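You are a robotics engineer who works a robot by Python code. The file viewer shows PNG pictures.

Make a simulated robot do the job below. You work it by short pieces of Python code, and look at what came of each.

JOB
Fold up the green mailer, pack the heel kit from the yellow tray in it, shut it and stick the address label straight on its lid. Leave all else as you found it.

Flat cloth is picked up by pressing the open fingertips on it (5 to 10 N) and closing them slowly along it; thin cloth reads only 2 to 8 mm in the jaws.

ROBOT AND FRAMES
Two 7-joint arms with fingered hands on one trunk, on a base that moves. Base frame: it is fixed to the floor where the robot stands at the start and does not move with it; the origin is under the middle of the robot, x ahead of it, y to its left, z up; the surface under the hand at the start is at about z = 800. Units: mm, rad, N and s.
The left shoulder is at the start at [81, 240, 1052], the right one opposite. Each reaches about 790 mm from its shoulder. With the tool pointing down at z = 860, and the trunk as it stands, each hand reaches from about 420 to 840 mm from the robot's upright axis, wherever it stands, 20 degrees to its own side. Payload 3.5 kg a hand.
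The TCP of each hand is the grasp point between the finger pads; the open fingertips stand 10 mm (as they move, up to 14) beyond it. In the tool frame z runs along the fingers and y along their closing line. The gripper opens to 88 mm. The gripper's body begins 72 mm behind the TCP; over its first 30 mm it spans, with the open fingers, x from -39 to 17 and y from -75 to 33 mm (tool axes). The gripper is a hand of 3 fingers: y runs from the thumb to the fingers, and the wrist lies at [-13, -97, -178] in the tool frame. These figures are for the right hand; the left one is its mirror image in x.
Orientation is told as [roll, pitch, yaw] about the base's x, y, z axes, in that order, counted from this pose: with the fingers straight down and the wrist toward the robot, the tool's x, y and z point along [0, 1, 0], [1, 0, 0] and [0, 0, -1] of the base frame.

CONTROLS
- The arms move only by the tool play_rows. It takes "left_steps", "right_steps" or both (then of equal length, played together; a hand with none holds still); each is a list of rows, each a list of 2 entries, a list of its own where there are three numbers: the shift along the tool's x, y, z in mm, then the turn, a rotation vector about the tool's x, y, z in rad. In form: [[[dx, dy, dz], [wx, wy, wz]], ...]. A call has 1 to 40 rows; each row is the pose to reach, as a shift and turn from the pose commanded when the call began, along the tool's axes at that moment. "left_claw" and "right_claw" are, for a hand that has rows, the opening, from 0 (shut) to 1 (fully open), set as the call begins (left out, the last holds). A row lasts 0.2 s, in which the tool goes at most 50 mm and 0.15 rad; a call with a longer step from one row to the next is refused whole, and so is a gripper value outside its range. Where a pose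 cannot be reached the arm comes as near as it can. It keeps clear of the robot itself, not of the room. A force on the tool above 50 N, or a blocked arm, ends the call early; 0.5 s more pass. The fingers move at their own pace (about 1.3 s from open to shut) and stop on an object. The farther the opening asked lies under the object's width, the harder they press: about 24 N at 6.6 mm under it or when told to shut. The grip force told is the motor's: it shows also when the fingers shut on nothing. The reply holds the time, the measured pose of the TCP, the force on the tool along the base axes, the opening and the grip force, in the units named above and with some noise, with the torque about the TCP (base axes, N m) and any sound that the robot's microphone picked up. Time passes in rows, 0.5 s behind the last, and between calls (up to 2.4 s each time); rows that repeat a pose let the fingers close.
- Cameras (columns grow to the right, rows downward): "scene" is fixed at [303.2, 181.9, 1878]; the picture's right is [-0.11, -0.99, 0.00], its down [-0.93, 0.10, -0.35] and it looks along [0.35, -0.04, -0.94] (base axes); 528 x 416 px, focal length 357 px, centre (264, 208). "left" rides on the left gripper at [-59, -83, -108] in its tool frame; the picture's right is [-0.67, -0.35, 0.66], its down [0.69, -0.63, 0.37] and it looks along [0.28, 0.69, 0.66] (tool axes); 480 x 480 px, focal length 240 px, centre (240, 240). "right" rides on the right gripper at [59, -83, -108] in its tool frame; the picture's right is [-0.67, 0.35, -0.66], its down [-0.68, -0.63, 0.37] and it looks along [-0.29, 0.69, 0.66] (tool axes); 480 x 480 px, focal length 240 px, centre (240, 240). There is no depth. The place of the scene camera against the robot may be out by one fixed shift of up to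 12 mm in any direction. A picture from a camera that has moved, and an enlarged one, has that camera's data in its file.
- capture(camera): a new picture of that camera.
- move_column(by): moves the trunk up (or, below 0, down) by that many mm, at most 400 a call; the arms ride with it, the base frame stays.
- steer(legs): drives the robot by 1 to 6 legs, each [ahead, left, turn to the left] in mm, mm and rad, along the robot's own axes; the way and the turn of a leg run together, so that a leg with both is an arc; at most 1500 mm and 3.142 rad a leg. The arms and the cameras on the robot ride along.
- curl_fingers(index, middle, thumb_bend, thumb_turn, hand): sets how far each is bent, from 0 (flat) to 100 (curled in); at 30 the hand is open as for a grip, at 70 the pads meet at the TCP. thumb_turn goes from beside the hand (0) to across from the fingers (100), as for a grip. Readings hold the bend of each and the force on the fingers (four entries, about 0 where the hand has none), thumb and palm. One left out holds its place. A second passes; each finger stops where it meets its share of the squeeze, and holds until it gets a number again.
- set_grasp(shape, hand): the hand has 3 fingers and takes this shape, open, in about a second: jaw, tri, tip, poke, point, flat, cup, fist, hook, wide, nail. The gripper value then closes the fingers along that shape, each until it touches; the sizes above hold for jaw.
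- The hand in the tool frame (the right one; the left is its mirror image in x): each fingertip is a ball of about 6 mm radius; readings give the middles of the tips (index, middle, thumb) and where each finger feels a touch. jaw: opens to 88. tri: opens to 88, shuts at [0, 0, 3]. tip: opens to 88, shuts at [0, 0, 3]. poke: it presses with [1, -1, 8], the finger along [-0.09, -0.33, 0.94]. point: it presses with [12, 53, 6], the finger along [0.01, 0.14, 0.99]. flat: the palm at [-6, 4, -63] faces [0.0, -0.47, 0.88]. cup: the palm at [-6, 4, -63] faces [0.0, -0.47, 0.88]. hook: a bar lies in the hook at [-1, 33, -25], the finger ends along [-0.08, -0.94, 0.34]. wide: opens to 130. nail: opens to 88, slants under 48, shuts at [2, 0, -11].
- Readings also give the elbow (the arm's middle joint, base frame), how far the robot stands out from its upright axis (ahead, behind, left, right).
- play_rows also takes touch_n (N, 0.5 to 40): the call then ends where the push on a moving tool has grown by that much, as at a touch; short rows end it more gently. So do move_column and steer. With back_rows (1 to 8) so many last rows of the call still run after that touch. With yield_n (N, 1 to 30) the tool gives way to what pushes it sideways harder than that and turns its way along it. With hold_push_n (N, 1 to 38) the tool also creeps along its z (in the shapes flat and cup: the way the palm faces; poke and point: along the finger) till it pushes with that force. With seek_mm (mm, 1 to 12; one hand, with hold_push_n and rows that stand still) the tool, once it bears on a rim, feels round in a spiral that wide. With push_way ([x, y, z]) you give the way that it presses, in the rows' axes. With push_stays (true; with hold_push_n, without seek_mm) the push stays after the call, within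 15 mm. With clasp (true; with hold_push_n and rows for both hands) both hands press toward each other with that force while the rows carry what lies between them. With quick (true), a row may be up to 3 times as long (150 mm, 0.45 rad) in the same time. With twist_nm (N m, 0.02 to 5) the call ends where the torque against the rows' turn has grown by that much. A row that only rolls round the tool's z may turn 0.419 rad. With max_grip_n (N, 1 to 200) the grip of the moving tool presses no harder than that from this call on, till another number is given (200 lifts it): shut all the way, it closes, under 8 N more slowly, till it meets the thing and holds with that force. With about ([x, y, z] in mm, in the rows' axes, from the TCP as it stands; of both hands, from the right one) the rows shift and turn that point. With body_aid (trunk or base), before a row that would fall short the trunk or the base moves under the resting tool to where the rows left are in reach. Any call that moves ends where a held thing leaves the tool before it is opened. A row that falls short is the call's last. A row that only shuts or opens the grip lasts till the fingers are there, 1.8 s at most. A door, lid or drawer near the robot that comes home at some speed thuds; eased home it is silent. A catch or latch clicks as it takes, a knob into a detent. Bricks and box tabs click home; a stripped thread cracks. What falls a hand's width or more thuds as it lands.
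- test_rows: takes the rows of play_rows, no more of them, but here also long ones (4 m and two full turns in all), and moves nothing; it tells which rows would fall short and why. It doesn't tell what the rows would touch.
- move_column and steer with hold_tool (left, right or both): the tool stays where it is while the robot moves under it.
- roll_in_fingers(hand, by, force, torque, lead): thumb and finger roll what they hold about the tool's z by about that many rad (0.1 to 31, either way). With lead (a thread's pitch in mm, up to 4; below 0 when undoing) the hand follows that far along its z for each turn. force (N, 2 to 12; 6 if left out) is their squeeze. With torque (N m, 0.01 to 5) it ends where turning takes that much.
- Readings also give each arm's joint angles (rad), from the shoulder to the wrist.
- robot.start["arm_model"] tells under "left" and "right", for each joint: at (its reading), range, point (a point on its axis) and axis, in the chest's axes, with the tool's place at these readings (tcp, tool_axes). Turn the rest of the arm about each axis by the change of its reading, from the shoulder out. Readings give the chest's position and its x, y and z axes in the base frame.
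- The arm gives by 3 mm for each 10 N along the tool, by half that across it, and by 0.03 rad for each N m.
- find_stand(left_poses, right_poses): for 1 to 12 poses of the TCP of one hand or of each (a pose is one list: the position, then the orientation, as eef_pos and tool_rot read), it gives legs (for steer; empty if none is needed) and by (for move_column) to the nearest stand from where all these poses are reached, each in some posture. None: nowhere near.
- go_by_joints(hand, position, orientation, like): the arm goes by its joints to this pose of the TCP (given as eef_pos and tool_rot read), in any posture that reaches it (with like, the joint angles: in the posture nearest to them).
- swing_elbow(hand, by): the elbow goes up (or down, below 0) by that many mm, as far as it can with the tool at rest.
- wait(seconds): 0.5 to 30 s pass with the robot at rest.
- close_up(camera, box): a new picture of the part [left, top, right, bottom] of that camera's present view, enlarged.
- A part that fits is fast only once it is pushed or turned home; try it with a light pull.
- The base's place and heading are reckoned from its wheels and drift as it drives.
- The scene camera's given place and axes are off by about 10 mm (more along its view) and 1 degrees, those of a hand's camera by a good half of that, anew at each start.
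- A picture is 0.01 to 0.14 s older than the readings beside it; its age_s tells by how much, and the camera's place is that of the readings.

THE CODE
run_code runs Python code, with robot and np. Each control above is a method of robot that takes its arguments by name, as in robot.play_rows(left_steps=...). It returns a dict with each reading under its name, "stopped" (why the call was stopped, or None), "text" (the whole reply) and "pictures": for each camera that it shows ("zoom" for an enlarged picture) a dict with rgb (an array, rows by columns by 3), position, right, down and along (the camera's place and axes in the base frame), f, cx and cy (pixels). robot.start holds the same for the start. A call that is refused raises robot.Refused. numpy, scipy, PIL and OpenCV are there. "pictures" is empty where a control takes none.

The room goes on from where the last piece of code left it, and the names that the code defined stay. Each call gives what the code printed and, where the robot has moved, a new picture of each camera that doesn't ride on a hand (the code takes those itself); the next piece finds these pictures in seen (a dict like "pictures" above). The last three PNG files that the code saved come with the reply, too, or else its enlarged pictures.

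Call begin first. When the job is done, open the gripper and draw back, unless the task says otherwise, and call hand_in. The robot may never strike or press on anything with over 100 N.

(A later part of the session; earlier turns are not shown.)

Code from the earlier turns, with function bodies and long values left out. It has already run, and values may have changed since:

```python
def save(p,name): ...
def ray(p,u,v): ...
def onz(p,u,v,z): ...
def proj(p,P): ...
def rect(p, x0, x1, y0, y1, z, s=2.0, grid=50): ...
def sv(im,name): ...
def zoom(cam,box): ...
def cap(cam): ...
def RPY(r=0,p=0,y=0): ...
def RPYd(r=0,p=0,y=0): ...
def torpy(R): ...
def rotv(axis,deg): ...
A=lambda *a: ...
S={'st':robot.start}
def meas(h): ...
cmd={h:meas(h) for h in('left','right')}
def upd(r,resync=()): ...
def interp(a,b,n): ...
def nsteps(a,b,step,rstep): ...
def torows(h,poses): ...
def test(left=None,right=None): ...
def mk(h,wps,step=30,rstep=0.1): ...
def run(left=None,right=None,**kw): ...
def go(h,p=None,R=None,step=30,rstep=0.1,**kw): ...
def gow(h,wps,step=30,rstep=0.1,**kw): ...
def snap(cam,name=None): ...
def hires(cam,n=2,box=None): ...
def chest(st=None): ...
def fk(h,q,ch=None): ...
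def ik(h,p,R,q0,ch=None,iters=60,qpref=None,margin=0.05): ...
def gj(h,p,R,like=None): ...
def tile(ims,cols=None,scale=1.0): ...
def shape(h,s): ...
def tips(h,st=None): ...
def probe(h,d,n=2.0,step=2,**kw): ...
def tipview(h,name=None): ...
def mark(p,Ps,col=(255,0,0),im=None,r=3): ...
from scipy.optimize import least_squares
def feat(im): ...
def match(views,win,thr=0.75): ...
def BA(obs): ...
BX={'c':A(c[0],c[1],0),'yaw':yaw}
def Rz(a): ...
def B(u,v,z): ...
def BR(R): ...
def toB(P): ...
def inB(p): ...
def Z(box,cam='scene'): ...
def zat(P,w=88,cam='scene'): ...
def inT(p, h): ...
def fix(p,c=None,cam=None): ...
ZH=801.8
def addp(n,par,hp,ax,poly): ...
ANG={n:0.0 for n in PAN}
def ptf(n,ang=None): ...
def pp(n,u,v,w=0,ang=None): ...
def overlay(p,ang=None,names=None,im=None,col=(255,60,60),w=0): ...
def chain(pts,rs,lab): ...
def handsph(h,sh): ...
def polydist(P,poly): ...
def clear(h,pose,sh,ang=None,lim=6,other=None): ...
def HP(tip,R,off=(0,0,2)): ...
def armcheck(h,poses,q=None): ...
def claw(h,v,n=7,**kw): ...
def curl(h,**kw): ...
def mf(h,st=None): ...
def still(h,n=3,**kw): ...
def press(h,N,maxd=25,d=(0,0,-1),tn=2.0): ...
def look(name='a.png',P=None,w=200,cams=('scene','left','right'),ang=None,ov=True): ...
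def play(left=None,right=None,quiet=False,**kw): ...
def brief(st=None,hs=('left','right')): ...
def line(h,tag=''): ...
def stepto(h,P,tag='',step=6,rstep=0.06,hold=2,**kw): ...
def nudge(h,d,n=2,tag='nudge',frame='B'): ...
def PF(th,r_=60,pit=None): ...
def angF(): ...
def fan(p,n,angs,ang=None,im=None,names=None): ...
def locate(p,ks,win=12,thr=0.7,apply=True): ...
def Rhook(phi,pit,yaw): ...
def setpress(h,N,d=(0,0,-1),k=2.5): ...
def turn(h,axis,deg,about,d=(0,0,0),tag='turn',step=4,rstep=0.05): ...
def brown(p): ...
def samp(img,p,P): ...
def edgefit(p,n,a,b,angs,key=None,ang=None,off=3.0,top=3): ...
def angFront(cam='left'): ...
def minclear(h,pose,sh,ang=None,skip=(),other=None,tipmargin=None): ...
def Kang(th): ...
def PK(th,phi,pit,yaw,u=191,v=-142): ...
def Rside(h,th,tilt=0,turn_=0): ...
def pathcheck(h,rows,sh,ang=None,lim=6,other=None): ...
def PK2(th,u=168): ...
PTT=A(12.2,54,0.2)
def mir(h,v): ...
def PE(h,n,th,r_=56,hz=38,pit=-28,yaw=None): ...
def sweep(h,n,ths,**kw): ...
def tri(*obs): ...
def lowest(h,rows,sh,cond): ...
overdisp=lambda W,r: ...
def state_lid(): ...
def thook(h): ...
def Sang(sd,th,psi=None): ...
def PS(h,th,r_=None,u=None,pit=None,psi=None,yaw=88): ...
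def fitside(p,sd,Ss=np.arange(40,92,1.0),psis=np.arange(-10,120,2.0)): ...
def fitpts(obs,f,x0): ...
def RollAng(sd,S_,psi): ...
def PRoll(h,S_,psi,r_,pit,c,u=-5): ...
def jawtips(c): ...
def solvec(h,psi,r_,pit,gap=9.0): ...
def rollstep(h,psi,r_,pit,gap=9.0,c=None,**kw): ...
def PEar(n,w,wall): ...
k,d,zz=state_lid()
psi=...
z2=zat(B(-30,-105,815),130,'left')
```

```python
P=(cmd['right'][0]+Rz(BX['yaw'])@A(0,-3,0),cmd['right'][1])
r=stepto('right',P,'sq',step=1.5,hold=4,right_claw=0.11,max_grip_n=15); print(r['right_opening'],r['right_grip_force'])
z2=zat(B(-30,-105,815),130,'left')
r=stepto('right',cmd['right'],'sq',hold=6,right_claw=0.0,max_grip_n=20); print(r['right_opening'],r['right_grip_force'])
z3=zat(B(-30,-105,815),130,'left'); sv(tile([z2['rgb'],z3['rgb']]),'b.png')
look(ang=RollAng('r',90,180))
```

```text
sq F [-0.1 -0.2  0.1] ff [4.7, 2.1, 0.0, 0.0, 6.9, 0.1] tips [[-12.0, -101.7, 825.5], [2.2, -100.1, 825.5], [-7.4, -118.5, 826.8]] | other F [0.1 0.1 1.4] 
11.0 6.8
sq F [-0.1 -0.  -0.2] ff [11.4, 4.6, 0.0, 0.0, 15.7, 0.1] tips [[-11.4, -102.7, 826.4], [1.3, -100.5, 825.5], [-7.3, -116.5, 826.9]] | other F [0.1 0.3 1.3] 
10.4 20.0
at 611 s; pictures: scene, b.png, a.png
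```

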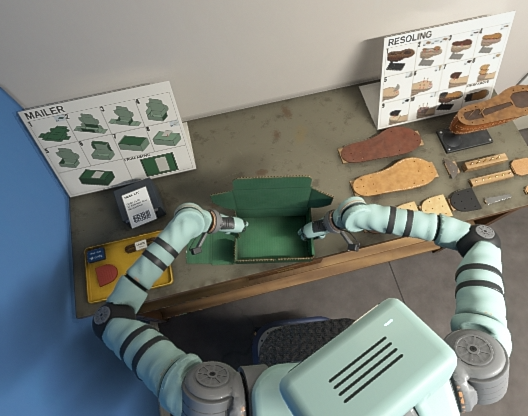

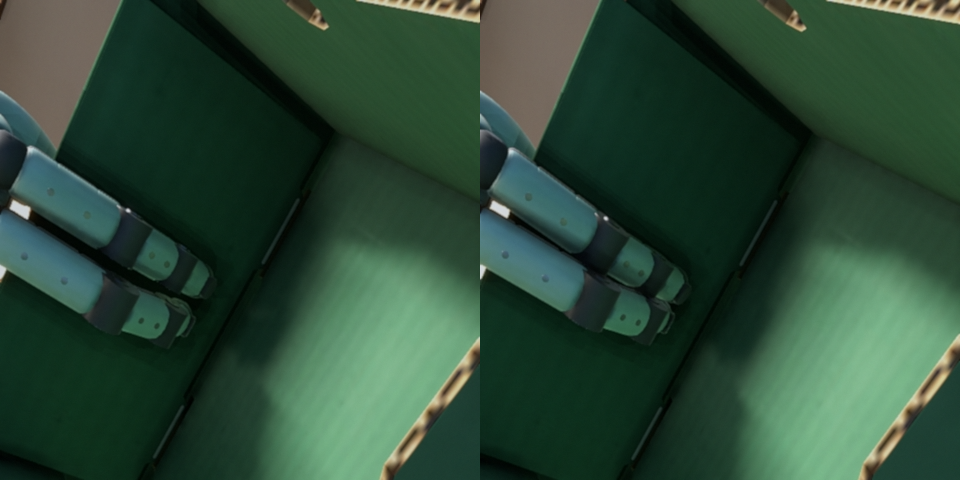

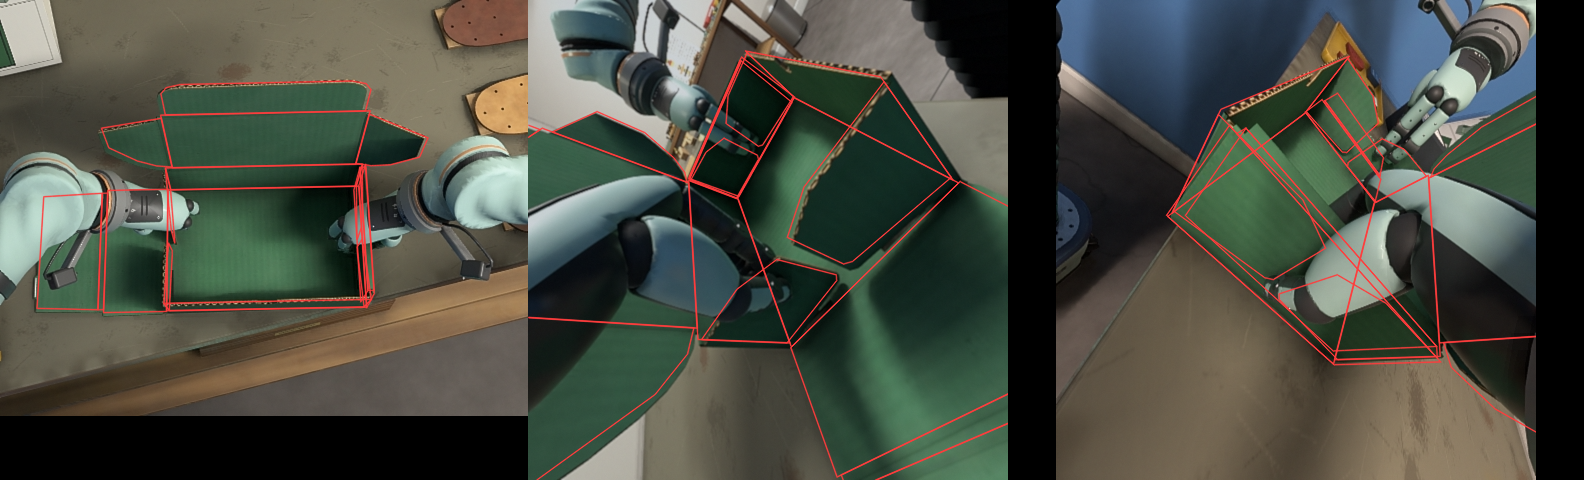

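```python
print(S['st']['text'][-600:])
z1=zat(B(-39,-107,805),50,'left'); z2=zat(B(39,-107,805),50,'left'); z3=zat(B(-72,-112,872),70,'right'); z4=zat(B(-55,-110,860),44)
br=lambda z,g=2.2:np.clip(np.asarray(z['rgb']).astype(float)*g,0,255)
sv(tile([br(z1),br(z2),br(z3,1.3),br(z4,1.5)],2),'a.png')
```

```text
4.6, 0.0, 0.0, 15.7, 0.1]
right_fingertips: [[4.0, 8.5, 1.5], [-8.7, 10.7, 2.4], [-0.1, -5.3, 1.0]]
right_touch: [[1.9, 6.2, 2.0], [-9.6, 7.1, 1.7], [-0.3, -3.2, 0.9]]
right_joint angles: [1.084, 0.787, -1.239, 1.789, 1.634, -0.935, -0.129]
right_elbow: [452.5, -334.8, 1063.3]
right joints allow a turn about the tool's z of: [2.269, -4.014]
trunk travel left (down, up): [-245.0, 210.0]
robot x, y, heading: [149.2, 52.3, 0.002]
stands out: [512.0, 265.0, 539.0, 445.0]
chest position: [159.7, 52.0, 1168.9]
chest axes: [[0.9928, -0.0021, -0.1196], [0.0021, 1.0, -0.0005], [0.1196, 0.0002, 0.9928]]
at 611 s; pictures: a.png
```

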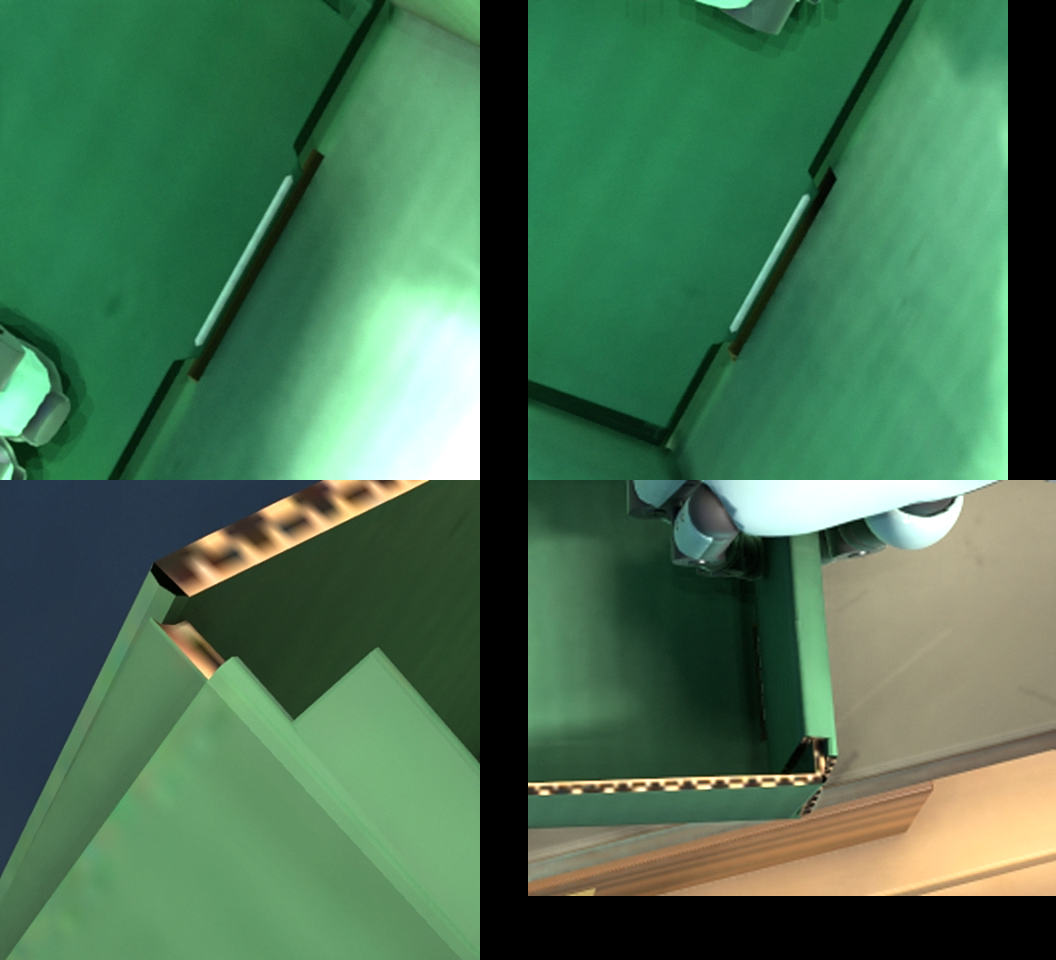

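```python
ims=[]
for i in range(3):
    r=nudge('right',[0,0,-1.5],n=3)
    ims.append(br(zat(B(-39,-107,805),50,'left')))
    if mf('right')[2]>14: break
sv(tile(ims),'a.png')
```

```text
nudge F [0.5 0.5 2.5] ff [11.9, 5.0, 0.0, 0.1, 16.1, 0.0] tips [[-9.3, -100.6, 825.1], [2.3, -100.1, 825.0], [-6.2, -116.2, 826.4]] | other F [0.3 0.2 1.1] 
nudge F [ 0.2 -0.   4. ] ff [12.4, 5.3, 0.0, 0.1, 16.5, 0.0] tips [[-9.4, -101.4, 825.0], [2.3, -100.1, 824.8], [-5.5, -117.0, 826.3]] | other F [0.6 0.  1.6] 
nudge F [0.1 0.2 7.5] ff [12.5, 5.5, 0.0, 0.1, 17.8, 0.0] tips [[-9.6, -102.8, 824.6], [0.7, -100.9, 824.1], [-7.2, -117.8, 825.6]] | other F [ 0.8 -0.   0.9]
at 614 s; pictures: scene, a.png
```

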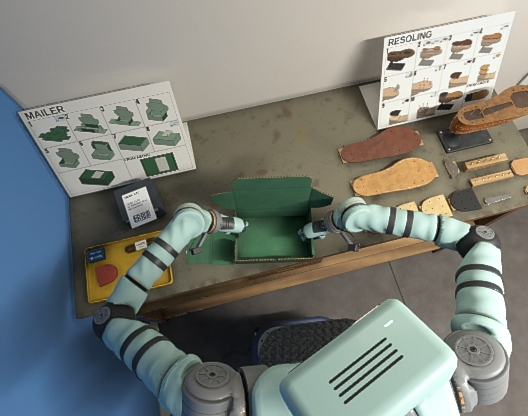

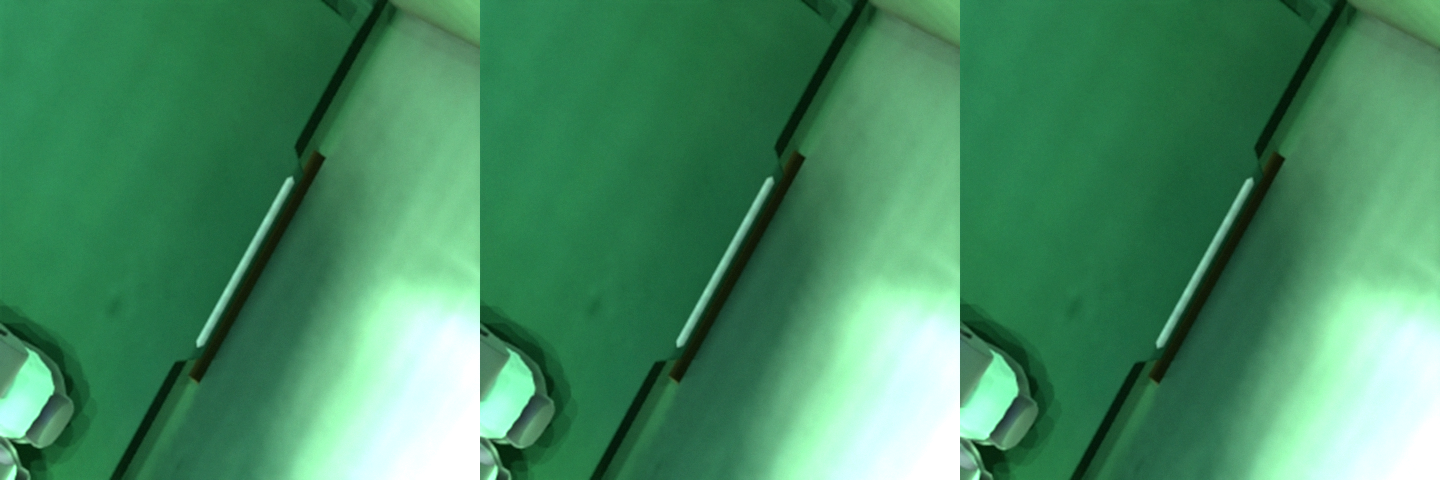

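```python
nudge('right',[0,0,3.5],n=2)
r=stepto('right',cmd['right'],'ease',hold=4,right_claw=0.0,max_grip_n=3); print(r['right_opening'],r['right_grip_force'])
claw('left',0.33,max_grip_n=6)
BX['c']=B(0,2,0)
P=PEar('eFl',0,84); print(clear('left',P,0.33,lim=10))
rows=mk('left',[(cmd['left'][0]+A(0,0,40),cmd['left'][1]),(P[0]+A(0,0,40),P[1]),P],12); pathcheck('left',rows,0.33); run(left=rows)
k,d,zz=state_lid(); print(k,d,angFront('scene'))
look(ang=RollAng('r',90,180))
```

```text
nudge F [-0.4  1.1  0.5] ff [12.0, 5.3, 0.0, 0.0, 16.2, 0.0] tips [[-9.2, -101.8, 825.4], [1.1, -99.9, 824.9], [-6.8, -116.8, 826.4]] | other F [-0.2 -0.2  1.8] 
ease F [0.4 1.1 1. ] ff [2.0, 1.1, 0.0, 0.1, 1.8, 0.0] tips [[-12.5, -99.5, 823.5], [1.7, -100.0, 824.5], [-6.7, -118.8, 825.6]] | other F [-0.1  0.2  1.5] 
10.9 3.9
left claw 0.33 [[-5.3, 20.9, 3.0], [8.7, 21.0, 3.2], [-0.1, -20.7, 2.6]] [57.0, 57.0, 58.0, 100.0] 28.3 0.0
['eFl:th_tip 6.8']
 path left 13 rows; close: [(0, ['eKl:th_tip 3.7']), (1, ['eKl:th_tip 4.6'])] ... 
  l p [573.4 241.9 860. ] rpy [ -0.1  -5.3 -93.4] F [0.  0.3 0.2] op 28.3 g 0.1 ff [0.0, 0.1, 0.0, 0.1, 0.0, 0.0] el [ 366.  528. 1066.] 
(89.2, 0.035) (15.0, 0.022) (84.2, 0.082)
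at 621 s; pictures: scene, a.png
```

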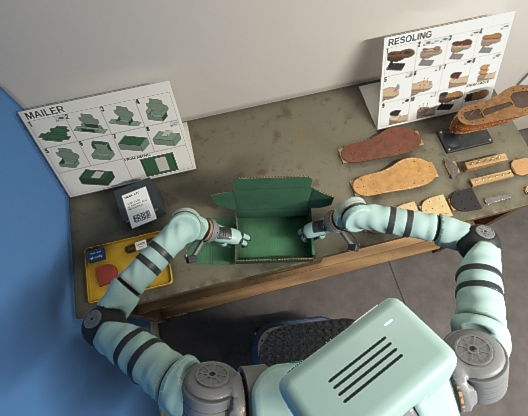

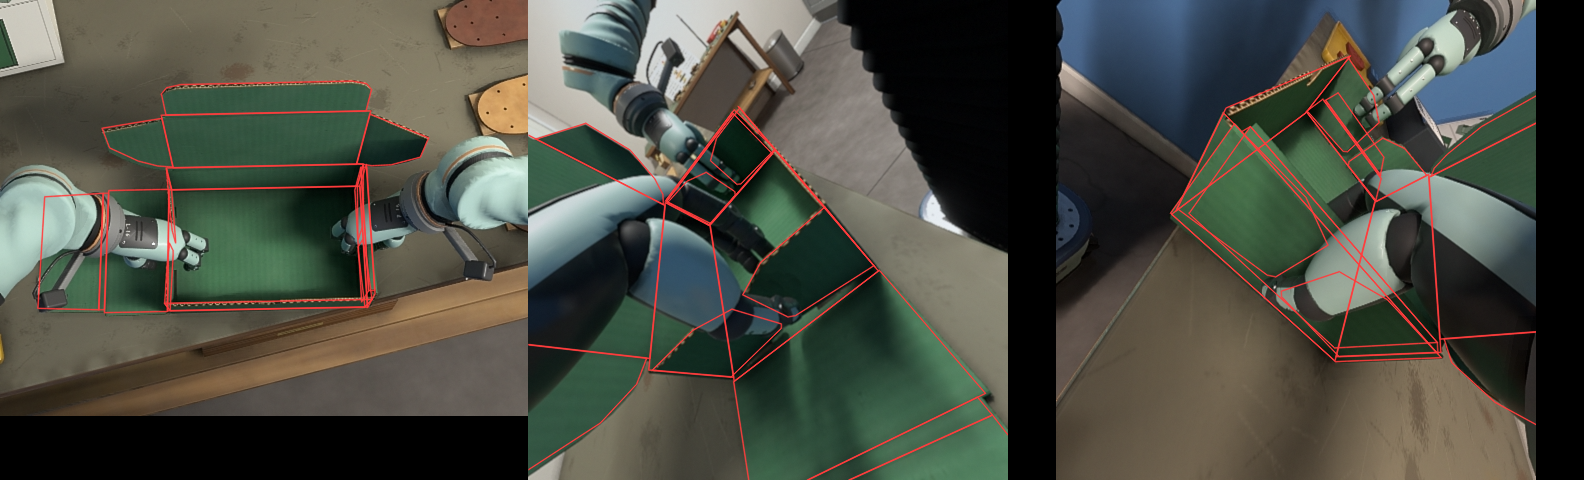

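```python
claw('left',0.0,n=10,max_grip_n=8); line('left')
for w in(87,91):
    stepto('left',PEar('eFl',0,w),str(w),step=2)
print(angFront('scene')); line('right')
z1=zat(B(-39,-107,805),50,'left');z3=zat(B(-72,-112,872),70,'right')
sv(tile([br(z1),br(z3,1.3)]),'b.png')
look(ang={**RollAng('r',90,180),'F':90})
```

```text
left claw 0.0 [[-3.3, 5.3, 3.6], [9.2, 6.3, 3.1], [-0.1, -6.0, 2.0]] [70.0, 70.0, 70.0, 100.0] 0.1 8.1
 F [-0.1  0.2  0.1] ff [4.5, 3.1, 0.0, 0.0, 8.0, 0.1] tips [[-34.5, 104.9, 856.9], [-21.9, 104.4, 857.5], [-31.6, 116.4, 857.5]] | other F [0.4 0.2 1.3] 
87 F [-1.5  0.6  6.5] ff [4.8, 4.1, 0.0, 0.1, 9.5, 0.0] tips [[-33.7, 102.7, 853.3], [-19.7, 101.3, 853.7], [-29.4, 113.3, 853.7]] | other F [ 1.1 -0.3  0.9] 
91 F [-1.3  0.5  5.2] ff [4.9, 3.5, 0.1, 0.0, 9.4, 0.0] tips [[-28.6, 103.1, 850.3], [-14.6, 101.7, 850.7], [-24.4, 113.7, 850.7]] | other F [0.5 0.2 0.8] 
(90.0, 0.088)
 F [0.4 0.2 0.8] ff [1.5, 0.7, 0.0, 0.0, 2.1, 0.1] tips [[-12.9, -101.7, 825.1], [2.6, -101.5, 824.7], [-8.3, -121.2, 825.6]] | other F [-1.2  0.6  5.2]
at 626 s; pictures: scene, b.png, a.png
```

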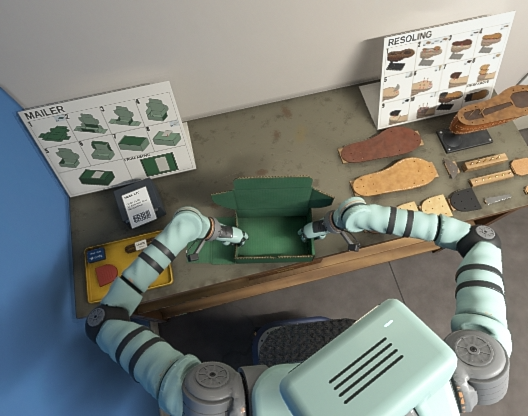

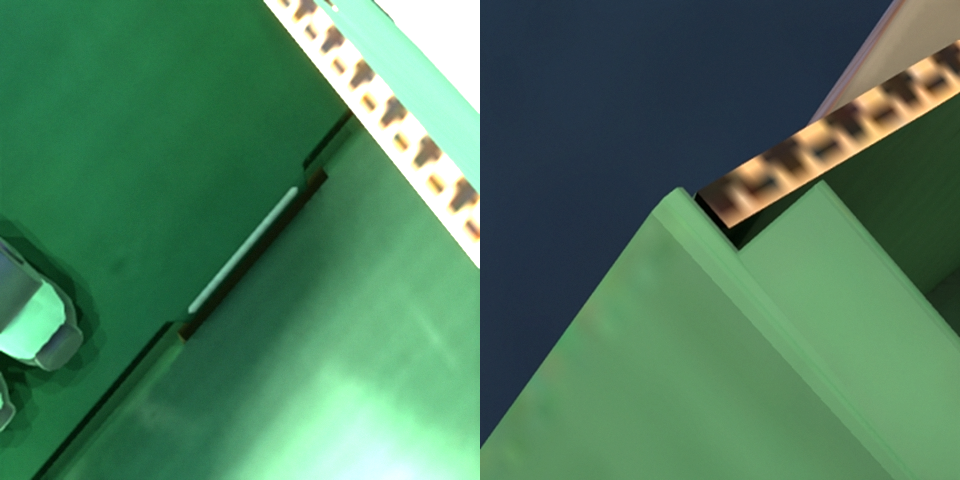

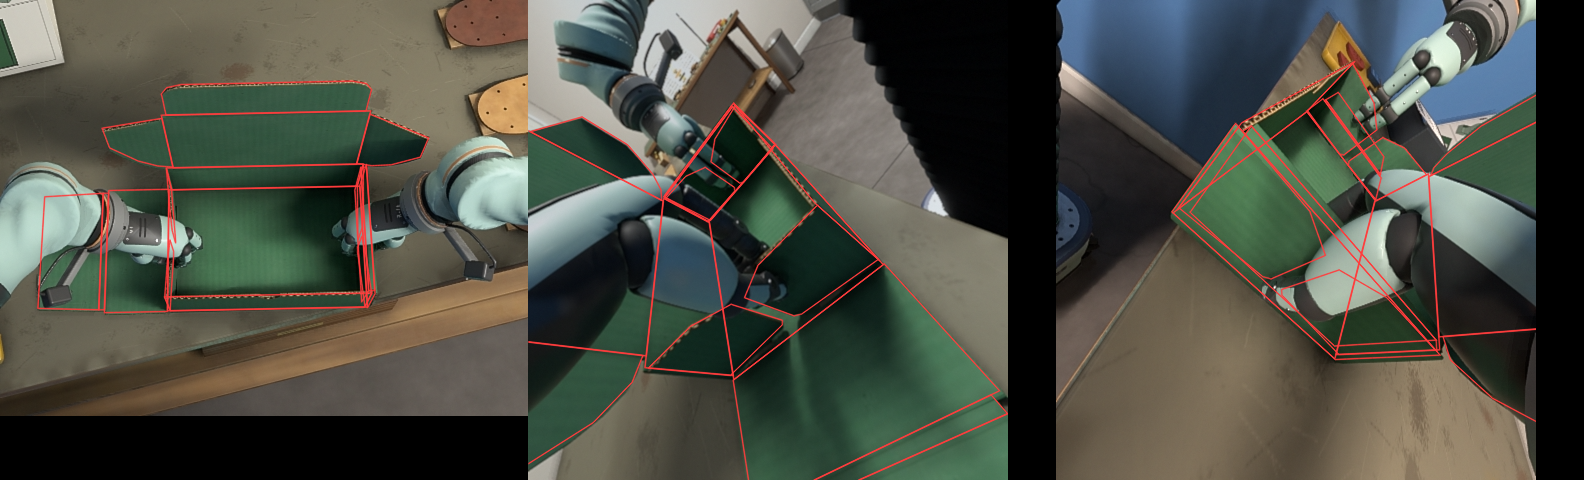

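```python
ANG.update(F=90,K=89.2,dr=15); ANG.update(RollAng('r',90,180))
ims=[]
for i in range(7):
    r=nudge('right',[0,0,-2],n=2); print('    ',r.get('right_touch'))
    ims.append(br(zat(B(-39,-107,805),50,'left')))
    if mf('right')[2]>14 or tips('right')[:,2].min()<811.5: break
sv(tile(ims[-4:]),'a.png')
```

```text
nudge F [ 0.9 -0.7  2.9] ff [1.3, 0.4, 0.0, 0.0, 2.7, 0.1] tips [[-12.8, -104.0, 822.8], [2.4, -103.0, 822.9], [-8.6, -122.8, 823.7]] | other F [-1.1  1.1  5. ] 
     [[4.9, 5.9, 2.5], [-9.1, 5.1, 2.6], [0.0, -2.3, 2.2]]
nudge F [-0.6 -1.3  2.8] ff [1.3, 0.4, 0.0, 0.1, 3.0, 0.1] tips [[-12.4, -102.4, 822.7], [2.8, -101.5, 822.7], [-7.2, -122.5, 823.8]] | other F [-0.5  0.7  4.3] 
     [[4.4, 6.4, 2.9], [-9.8, 6.4, 2.8], [0.6, -4.0, 1.4]]
nudge F [ 0.7 -1.8  3.6] ff [1.1, 0.4, 0.0, 0.1, 3.1, 0.1] tips [[-13.3, -102.7, 820.7], [1.9, -101.7, 820.7], [-8.1, -122.8, 821.8]] | other F [-0.5  0.9  4.7] 
     [[4.7, 5.6, 3.4], [-10.4, 5.8, 3.2], [0.4, -3.6, 1.8]]
nudge F [ 0.5 -0.5  3.1] ff [1.1, 0.3, 0.0, 0.0, 3.1, 0.0] tips [[-11.3, -102.0, 816.5], [3.9, -101.1, 816.5], [-6.1, -122.1, 817.6]] | other F [-0.6  0.5  4.7] 
     [[5.2, 5.6, 3.5], [-10.1, 6.3, 3.2], [-0.4, -4.0, 1.8]]
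nudge F [-0.2 -1.6  3.2] ff [1.1, 0.3, 0.1, 0.0, 3.0, 0.0] tips [[-13.2, -101.7, 816.4], [2.0, -100.7, 816.4], [-8.0, -121.8, 817.5]] | other F [0.2 0.8 4.5] 
     [[4.9, 5.8, 3.0], None, [0.0, -4.0, 2.4]]
nudge F [-0.5 -0.3  3.4] ff [1.6, 0.6, 0.0, 0.1, 2.6, 0.0] tips [[-12.9, -102.9, 813.8], [2.3, -101.9, 813.8], [-7.8, -123.0, 814.9]] | other F [0.5 0.3 4.3] 
     [[5.4, 6.6, 3.5], [-10.1, 5.6, 2.6], [-0.2, -3.3, 2.1]]
nudge F [-0.7 -1.4  3.5] ff [1.2, 0.3, 0.1, 0.0, 3.0, 0.0] tips [[-12.5, -103.0, 811.4], [1.2, -102.0, 810.7], [-6.5, -123.1, 812.8]] | other F [0.5 0.2 4.1] 
     [[5.5, 5.3, 2.9], [-9.4, 6.1, 2.8], [-0.9, -3.9, 1.7]]
at 631 s; pictures: scene, a.png
```

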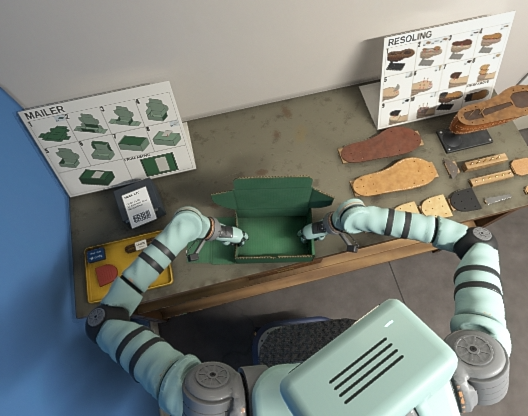

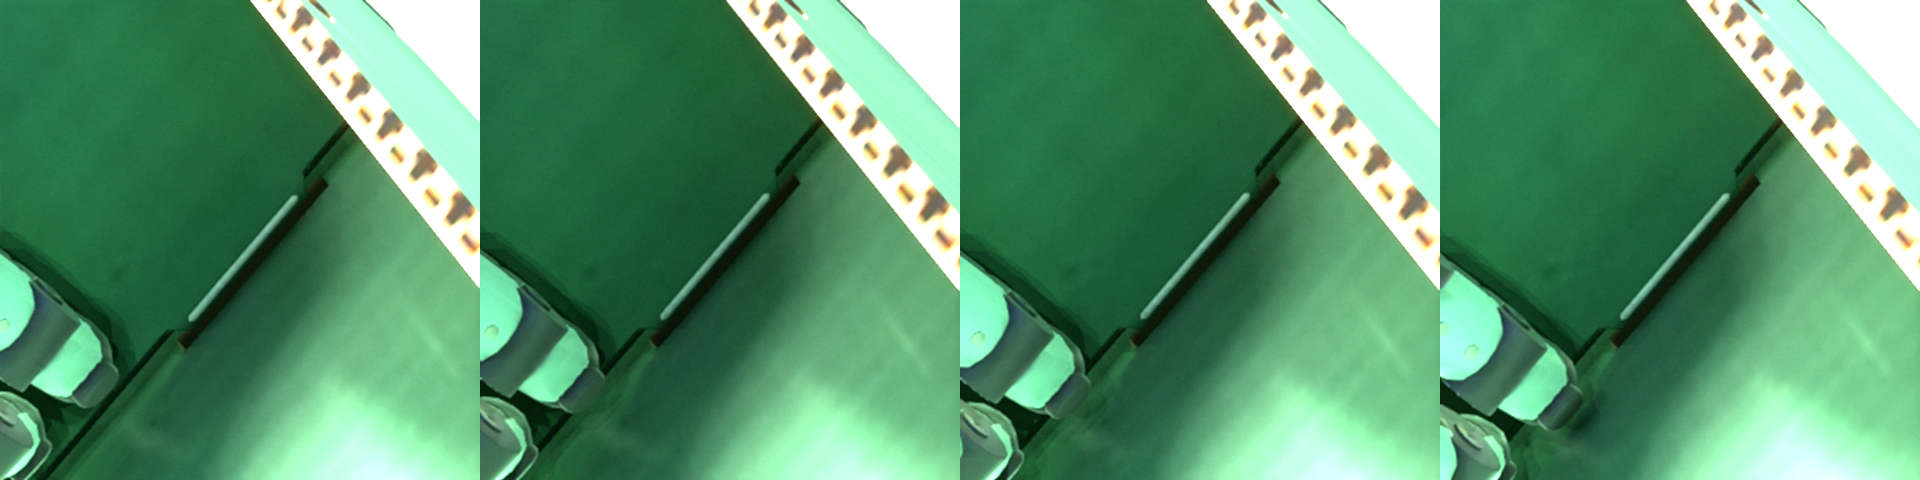

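```python
LOG=[]
if not hasattr(robot,'_pr'):
    _pr=robot.play_rows
KNOWN=set(S['st'].keys())|{'left_touch','right_touch','left_mean force','right_mean force',"left joints allow a turn about the tool's z of","right joints allow a turn about the tool's z of"}
print([k for k in S['st'].keys()])
_play=play
def play(*a,**k):
    r=_play(*a,**k); LOG.append(r['text'])
    new=[x for x in r if x not in KNOWN]
    if new: print('   ** new:',{x:r[x] for x in new})
    return r
nudge('right',[0,0,6],n=1)
ims=[]
for c in(0.17,0.24):
    r=stepto('right',(cmd['right'][0]+Rz(BX['yaw'])@A(0,2,0),cmd['right'][1]),str(c),hold=4,right_claw=c); print(r['right_opening'],r.get('right_touch'))
    ims.append(br(zat(B(-39,-107,805),50,'left')))
sv(tile(ims),'a.png')
```

```text
['stopped', 'text', 'clock', 'left_eef_pos', 'left_tool_rot', 'left_force', 'left_mean force', 'left_ft_torque', 'left_opening', 'left_grip_force', 'left_shape', 'left_bend', 'left_finger forces', 'left_fingertips', 'left_touch', 'left_joint angles', 'left_elbow', 'right_eef_pos', 'right_tool_rot', 'right_force', 'right_mean force', 'right_ft_torque', 'right_opening', 'right_grip_force', 'right_shape', 'right_bend', 'right_finger forces', 'right_fingertips', 'right_touch', 'right_joint angles', 'right_elbow', "right joints allow a turn about the tool's z of", 'trunk travel left (down, up)', 'robot x, y, heading', 'stands out', 'chest position', 'chest axes', 'pictures']
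nudge F [-0.9 -0.8 -0.3] ff [1.1, 0.6, 0.0, 0.0, 2.0, 0.0] tips [[-11.8, -102.3, 814.9], [2.6, -103.0, 816.2], [-8.0, -122.9, 816.5]] | other F [0.4 0.6 4.4] 
0.17 F [-0.1  0.3 -0.5] ff [0.6, 0.2, 0.0, 0.0, 0.1, 0.0] tips [[-13.1, -97.8, 815.1], [1.7, -97.3, 815.1], [-8.9, -124.7, 815.9]] | other F [1.2 0.1 3.1] 
18.0 [[5.1, 9.1, 3.7], None, None]
0.24 F [0.  0.5 0.7] ff [0.3, 0.3, 0.1, 0.0, 0.0, 0.0] tips [[-12.1, -90.5, 817.4], [2.6, -91.1, 817.2], [-7.3, -124.7, 818.9]] | other F [0.8 0.1 2.9] 
22.4 [[5.7, 10.9, 4.4], None, None]
at 634 s; pictures: scene, a.png
```

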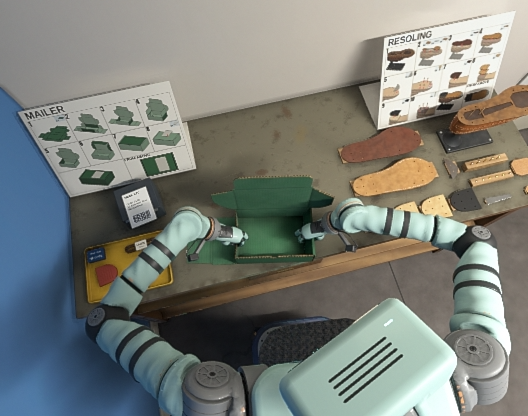

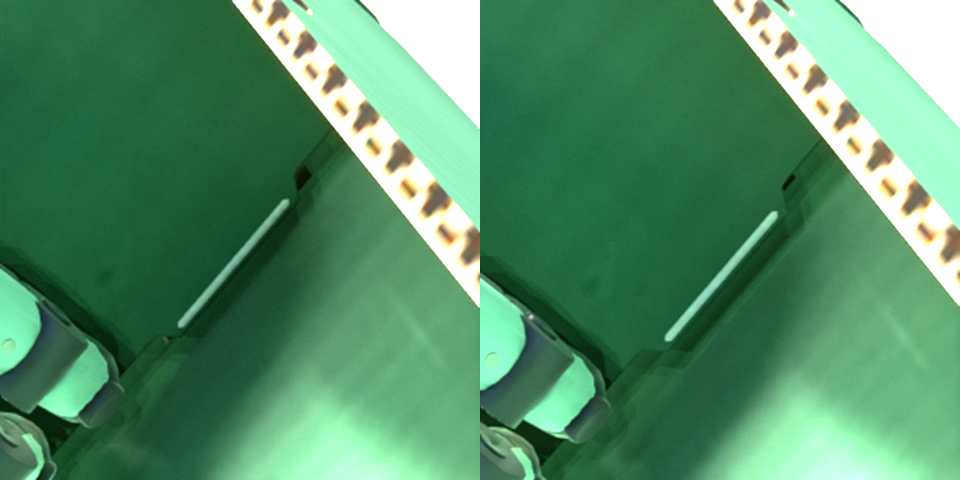

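```python
Pq=(B(0,-112,824),BR(RPYd(0,0,90)))
print(clear('right',Pq,0.15,lim=8))
r=stepto('right',Pq,'reclose',step=2,hold=5,right_claw=0.0,max_grip_n=4); print(r['right_opening'],r['right_grip_force'])
claw('left',0.33,max_grip_n=8)
go('left',cmd['left'][0]+A(0,0,70))
shape('left','point'); upd(robot.wait(seconds=1)); print(S['st']['left_fingertips'])
def handgap(Pl,shl,Pr,shr):
    P,r,lab=handsph('left',shl); W=P@Pl[1].T+Pl[0]; P2,r2,lab2=handsph('right',shr); W2=P2@Pr[1].T+Pr[0]
    D=np.linalg.norm(W[:,None]-W2,axis=-1)-r[:,None]-r2; i,j=np.unravel_index(D.argmin(),D.shape); return round(D[i,j],1),lab[i],lab2[j]
for u in(-50,-58):
  for yaw in(-90,-70,-55):
    for pit,ro in((-10,0),(-20,0),(-10,15)):
        P=HP(B(u,-111,ZH+77+6),BR(rotv((0,1,0),-ro)@RPYd(0,pit,yaw)),mir('left',PTT))
        q,e,er,pts=ik('left',*P,S['st']['left_joint angles'])
        print(u,yaw,pit,ro,handgap(P,'point',meas('right'),0.12),clear('left',P,'point',lim=6),round(e,1),np.round(q,1))
```

```text
['eFr:ix_tip -5.0', 'eKr:md_tip -3.5', 'Sr:th_tip -4.9', 'Ir:md_tip -3.4']
reclose F [-0.1  0.7 -0.6] ff [0.5, 0.8, 0.0, 0.1, 0.8, 0.1] tips [[-5.8, -102.4, 819.4], [8.9, -102.5, 819.9], [-0.5, -124.6, 822.1]] | other F [ 0.8 -0.2  3. ] 
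13.8 4.1
left claw 0.33 [[-5.7, 19.5, 4.2], [9.7, 21.2, 3.2], [0.4, -21.3, 2.7]] [57.0, 57.0, 58.0, 100.0] 26.7 0.1
  l p [579.3 236.4 920.8] rpy [  0.1  -5.2 -93.3] F [ 0.1 -0.2  0.3] op 26.7 g 0.1 ff [0.0, 0.0, 0.1, 0.1, 0.0, 0.0] el [ 374.  534. 1100.] 
point [[-11.9, 57.5, -1.8], [8.3, -6.9, -43.0], [-15.9, 27.6, -22.5]] [25.0, 96.0, 100.0, 64.0] 0.0
[[-12.2, 53.1, -0.3], [8.4, -5.7, -47.6], [-14.4, 25.9, -23.1]]
-50 -90 -10 0 (np.float64(7.9), np.str_('md'), np.str_('ix')) ['Sr:ix_tip 4.5', 'Rr:ix_tip 2.4', 'Ir:ix_tip 3.9'] 0.0 [ 0.9  0.8 -1.   1.9  1.9 -1.1 -0.4]
-50 -90 -20 0 (np.float64(6.5), np.str_('md'), np.str_('ix')) ['Sr:ix_tip 4.5', 'Rr:ix_tip 2.4', 'Ir:ix_tip 3.9'] 0.0 [ 0.8  0.8 -0.9  1.8  2.  -1.  -0.6]
-50 -90 -10 15 (np.float64(14.7), np.str_('md'), np.str_('palm')) ['Sr:ix_tip 4.6', 'Rr:ix_tip 2.4', 'Ir:ix_tip 3.9'] 0.0 [ 0.8  0.8 -0.9  2.   1.5 -1.  -0.4]
-50 -70 -10 0 (np.float64(20.6), np.str_('md'), np.str_('ix')) ['Sr:ix_tip 4.5', 'Rr:ix_tip 2.4', 'Ir:ix_tip 3.9'] 0.0 [ 0.9  0.9 -1.   2.1  1.3 -0.9  0.2]
-50 -70 -20 0 (np.float64(20.8), np.str_('md'), np.str_('ix')) ['Sr:ix_tip 4.5', 'Rr:ix_tip 2.4', 'Ir:ix_tip 3.9'] 0.0 [ 0.7  0.9 -0.9  2.1  1.3 -0.8 -0. ]
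-50 -70 -10 15 (np.float64(24.2), np.str_('ix_tip'), np.str_('palm')) ['Sr:ix_tip 4.6', 'Rr:ix_tip 2.4', 'Ir:ix_tip 3.9'] 0.0 [ 0.7  0.8 -0.9  2.2  1.  -1.   0.2]
-50 -55 -10 0 (np.float64(22.6), np.str_('ix'), np.str_('palm')) ['Sr:ix_tip 4.5', 'Rr:ix_tip 2.4', 'Ir:ix_tip 3.9'] 0.1 [ 0.7  0.8 -1.   2.3  1.  -1.1  0.7]
-50 -55 -20 0 (np.float64(23.6), np.str_('ix'), np.str_('palm')) ['Sr:ix_tip 4.5', 'Rr:ix_tip 2.4', 'Ir:ix_tip 3.9'] 0.0 [ 0.5  0.8 -0.9  2.2  0.9 -0.9  0.5]
-50 -55 -10 15 (np.float64(24.2), np.str_('ix_tip'), np.str_('palm')) ['Sr:ix_tip 4.6', 'Rr:ix_tip 2.4', 'Ir:ix_tip 3.9'] 0.0 [ 0.5  0.7 -0.9  2.3  0.7 -1.1  0.5]
-58 -90 -10 0 (np.float64(14.0), np.str_('md'), np.str_('ix')) ['Sr:ix_tip 4.5', 'Rr:ix_tip 2.4', 'Ir:ix_tip 3.9'] 0.0 [ 0.9  0.8 -1.   1.9  1.9 -1.1 -0.4]
-58 -90 -20 0 (np.float64(12.9), np.str_('md'), np.str_('ix')) ['Sr:ix_tip 4.5', 'Rr:ix_tip 2.4', 'Ir:ix_tip 3.9'] 0.0 [ 0.8  0.8 -0.9  1.8  2.  -1.  -0.6]
-58 -90 -10 15 (np.float64(20.9), np.str_('md'), np.str_('palm')) ['Sr:ix_tip 4.6', 'Rr:ix_tip 2.4', 'Ir:ix_tip 3.9'] 0.0 [ 0.8  0.8 -0.9  2.1  1.5 -1.  -0.4]
-58 -70 -10 0 (np.float64(27.4), np.str_('md'), np.str_('ix')) ['Sr:ix_tip 4.5', 'Rr:ix_tip 2.4', 'Ir:ix_tip 3.9'] 0.0 [ 0.8  0.9 -1.   2.1  1.3 -1.   0.2]
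-58 -70 -20 0 (np.float64(27.8), np.str_('md'), np.str_('ix')) ['Sr:ix_tip 4.5', 'Rr:ix_tip 2.4', 'Ir:ix_tip 3.9'] 0.0 [ 0.7  0.9 -0.9  2.1  1.3 -0.8 -0. ]
-58 -70 -10 15 (np.float64(31.8), np.str_('ix_tip'), np.str_('palm')) ['Sr:ix_tip 4.6', 'Rr:ix_tip 2.4', 'Ir:ix_tip 3.9'] 0.0 [ 0.6  0.8 -0.9  2.2  1.  -1.   0.2]
-58 -55 -10 0 (np.float64(30.6), np.str_('ix'), np.str_('palm')) ['Sr:ix_tip 4.5', 'Rr:ix_tip 2.4', 'Ir:ix_tip 3.9'] 0.1 [ 0.7  0.8 -1.   2.3  1.  -1.1  0.7]
-58 -55 -20 0 (np.float64(31.5), np.str_('ix'), np.str_('palm')) ['Sr:ix_tip 4.5', 'Rr:ix_tip 2.4', 'Ir:ix_tip 3.9'] 0.0 [ 0.5  0.8 -0.9  2.3  0.8 -0.9  0.5]
-58 -55 -10 15 (np.float64(31.8), np.str_('ix_tip'), np.str_('palm')) ['Sr:ix_tip 4.6', 'Rr:ix_tip 2.4', 'Ir:ix_tip 3.9'] 0.0 [ 0.5  0.7 -0.9  2.3  0.6 -1.1  0.5]
at 643 s; pictures: scene
```

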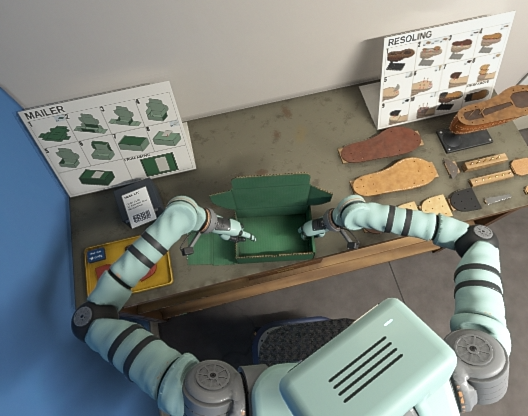

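```python
Rl=BR(RPYd(0,-15,-72))
P=HP(B(-48,-108,ZH+77+6+15),Rl,mir('left',PTT))
rows=mk('left',[(P[0]+A(0,40,25),Rl),P],15); pathcheck('left',rows,'point',other=(meas('right'),0.12)); print(test(left=rows)['text'])
run(left=rows)
zz=Z([170,150,380,290]); locate(zz,[0,1,4,5,17,18],8,0.6); locate(zz,[0,1,4,5,17,18],3,0.6)
line('left'); line('right')
look()
z3=zat(B(-50,-112,877),120,'right'); z2=zat(B(-50,-112,860),150,'left'); sv(tile([overlay(z3,names=['Rr','Sr']),overlay(z2,names=['Rr','Ir'])]),'b.png')
```

```text
path left 13 rows; close: [(10, ['hand:ix_tip-palm 27']), (11, ['hand:ix_tip-palm 22']), (12, ['hand:ix_tip-palm 20'])] ... 
every row is in reach
left fingertips at the last pose, as now bent (base frame): [[536.0, 28.0, 899.0], [540.0, 100.0, 930.0], [526.0, 58.0, 914.0]]
  l p [536.3  81.1 886.2] rpy [ -0.1 -14.6 -77.2] F [-0.3  0.1  0.3] op 80.7 g 0.0 ff [0.0, 0.1, 0.0, 0.0, 0.0, 0.1] el [ 395.  479. 1022.] 
too few 1
too few 0
 F [-0.3  0.1  0.3] ff [0.0, 0.1, 0.0, 0.0, 0.0, 0.1] tips [[-49.0, -105.1, 899.9], [-50.7, -33.3, 930.8], [-61.0, -75.3, 915.1]] | other F [-0.1 -0.7 -0.2] 
 F [-0.  -0.7 -0.2] ff [0.8, 1.7, 0.0, 0.1, 2.5, 0.0] tips [[-4.2, -104.6, 819.9], [9.9, -103.8, 819.0], [0.5, -123.8, 820.3]] | other F [-0.3  0.1  0.3]
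at 646 s; pictures: scene, a.png, b.png
```

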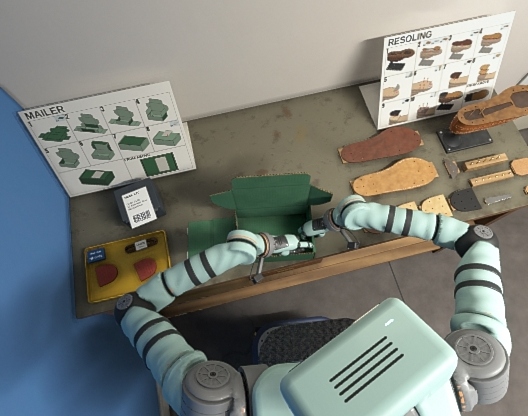

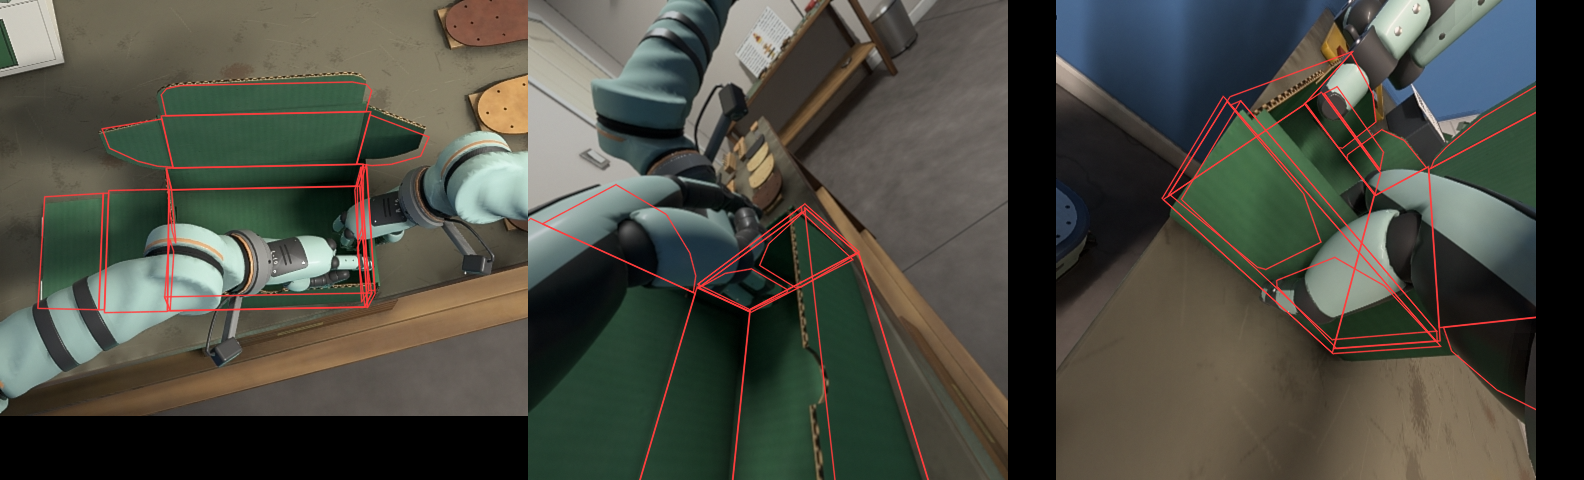

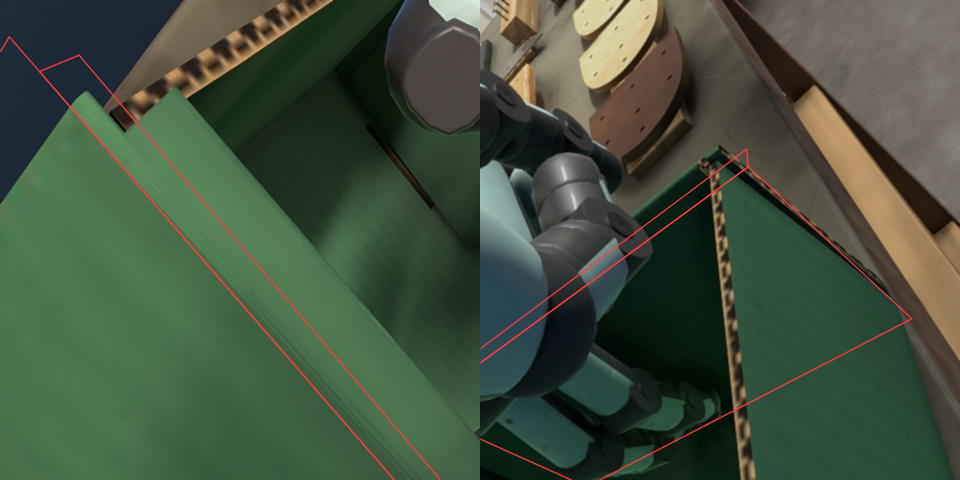

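```python
def fitbox(obs,keys=(),apply=True):
    c0,y0=BX['c'].copy(),BX['yaw']
    def res(x):
        BX['c']=c0+Rz(y0)@A(x[0],x[1],0); BX['yaw']=y0+x[2]/100
        a={k:ANG[k]+x[3+i] for i,k in enumerate(keys)}
        o=[]
        for p,n,u,v,uv in obs:
            P=pp(n,u,v,0,a); o.append((proj(p,P)-np.array(uv))*np.linalg.norm(P-p['position'])/p['f'])
        return np.concatenate(o)
    s=least_squares(res,np.zeros(3+len(keys))+1e-3,diff_step=None,x_scale=1.0); res(s.x)
    print('fitbox d',s.x[:2],'deg',round(np.degrees(s.x[2]/100),2),{k:round(ANG[k]+s.x[3+i],1) for i,k in enumerate(keys)},'res mm',np.round(s.fun,1))
    if apply:
        for i,k in enumerate(keys): ANG[k]+=s.x[3+i]
    else: BX['c'],BX['yaw']=c0,y0
vs=S['vscene']
fitbox([(z3,'Sr',-75,-189.3,(88,100)),(z2,'Sr',-75,-189.3,(240,149)),(vs,'Il',68.5,267,(44,199))])
P=HP(B(-48,-109.5,ZH+77+6+6),BR(RPYd(0,-15,-72)),mir('left',A(12.2,53.1,-0.3)))
stepto('left',P,'above'); print(handgap(meas('left'),'point',meas('right'),0.12))
look()
z3=zat(B(-50,-112,877),120,'right'); z2=zat(B(-50,-112,860),150,'left'); sv(tile([overlay(z3,names=['Rr','Sr']),overlay(z2,names=['Rr','Ir'])]),'b.png')
```

```text
fitbox d [ 5.15 -0.2 ] deg 1.61 {} res mm [-2.1  2.6  2.5  1.5 -0.9 -0.4]
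above F [0.1 0.3 0. ] ff [0.0, 0.0, 0.0, 0.1, 0.1, 0.0] tips [[-48.2, -109.2, 890.8], [-49.8, -37.1, 920.9], [-60.1, -79.2, 905.6]] | other F [ 0.1 -0.8 -0.3] 
(np.float64(11.9), np.str_('ix'), np.str_('palm'))
at 647 s; pictures: scene, a.png, b.png
```

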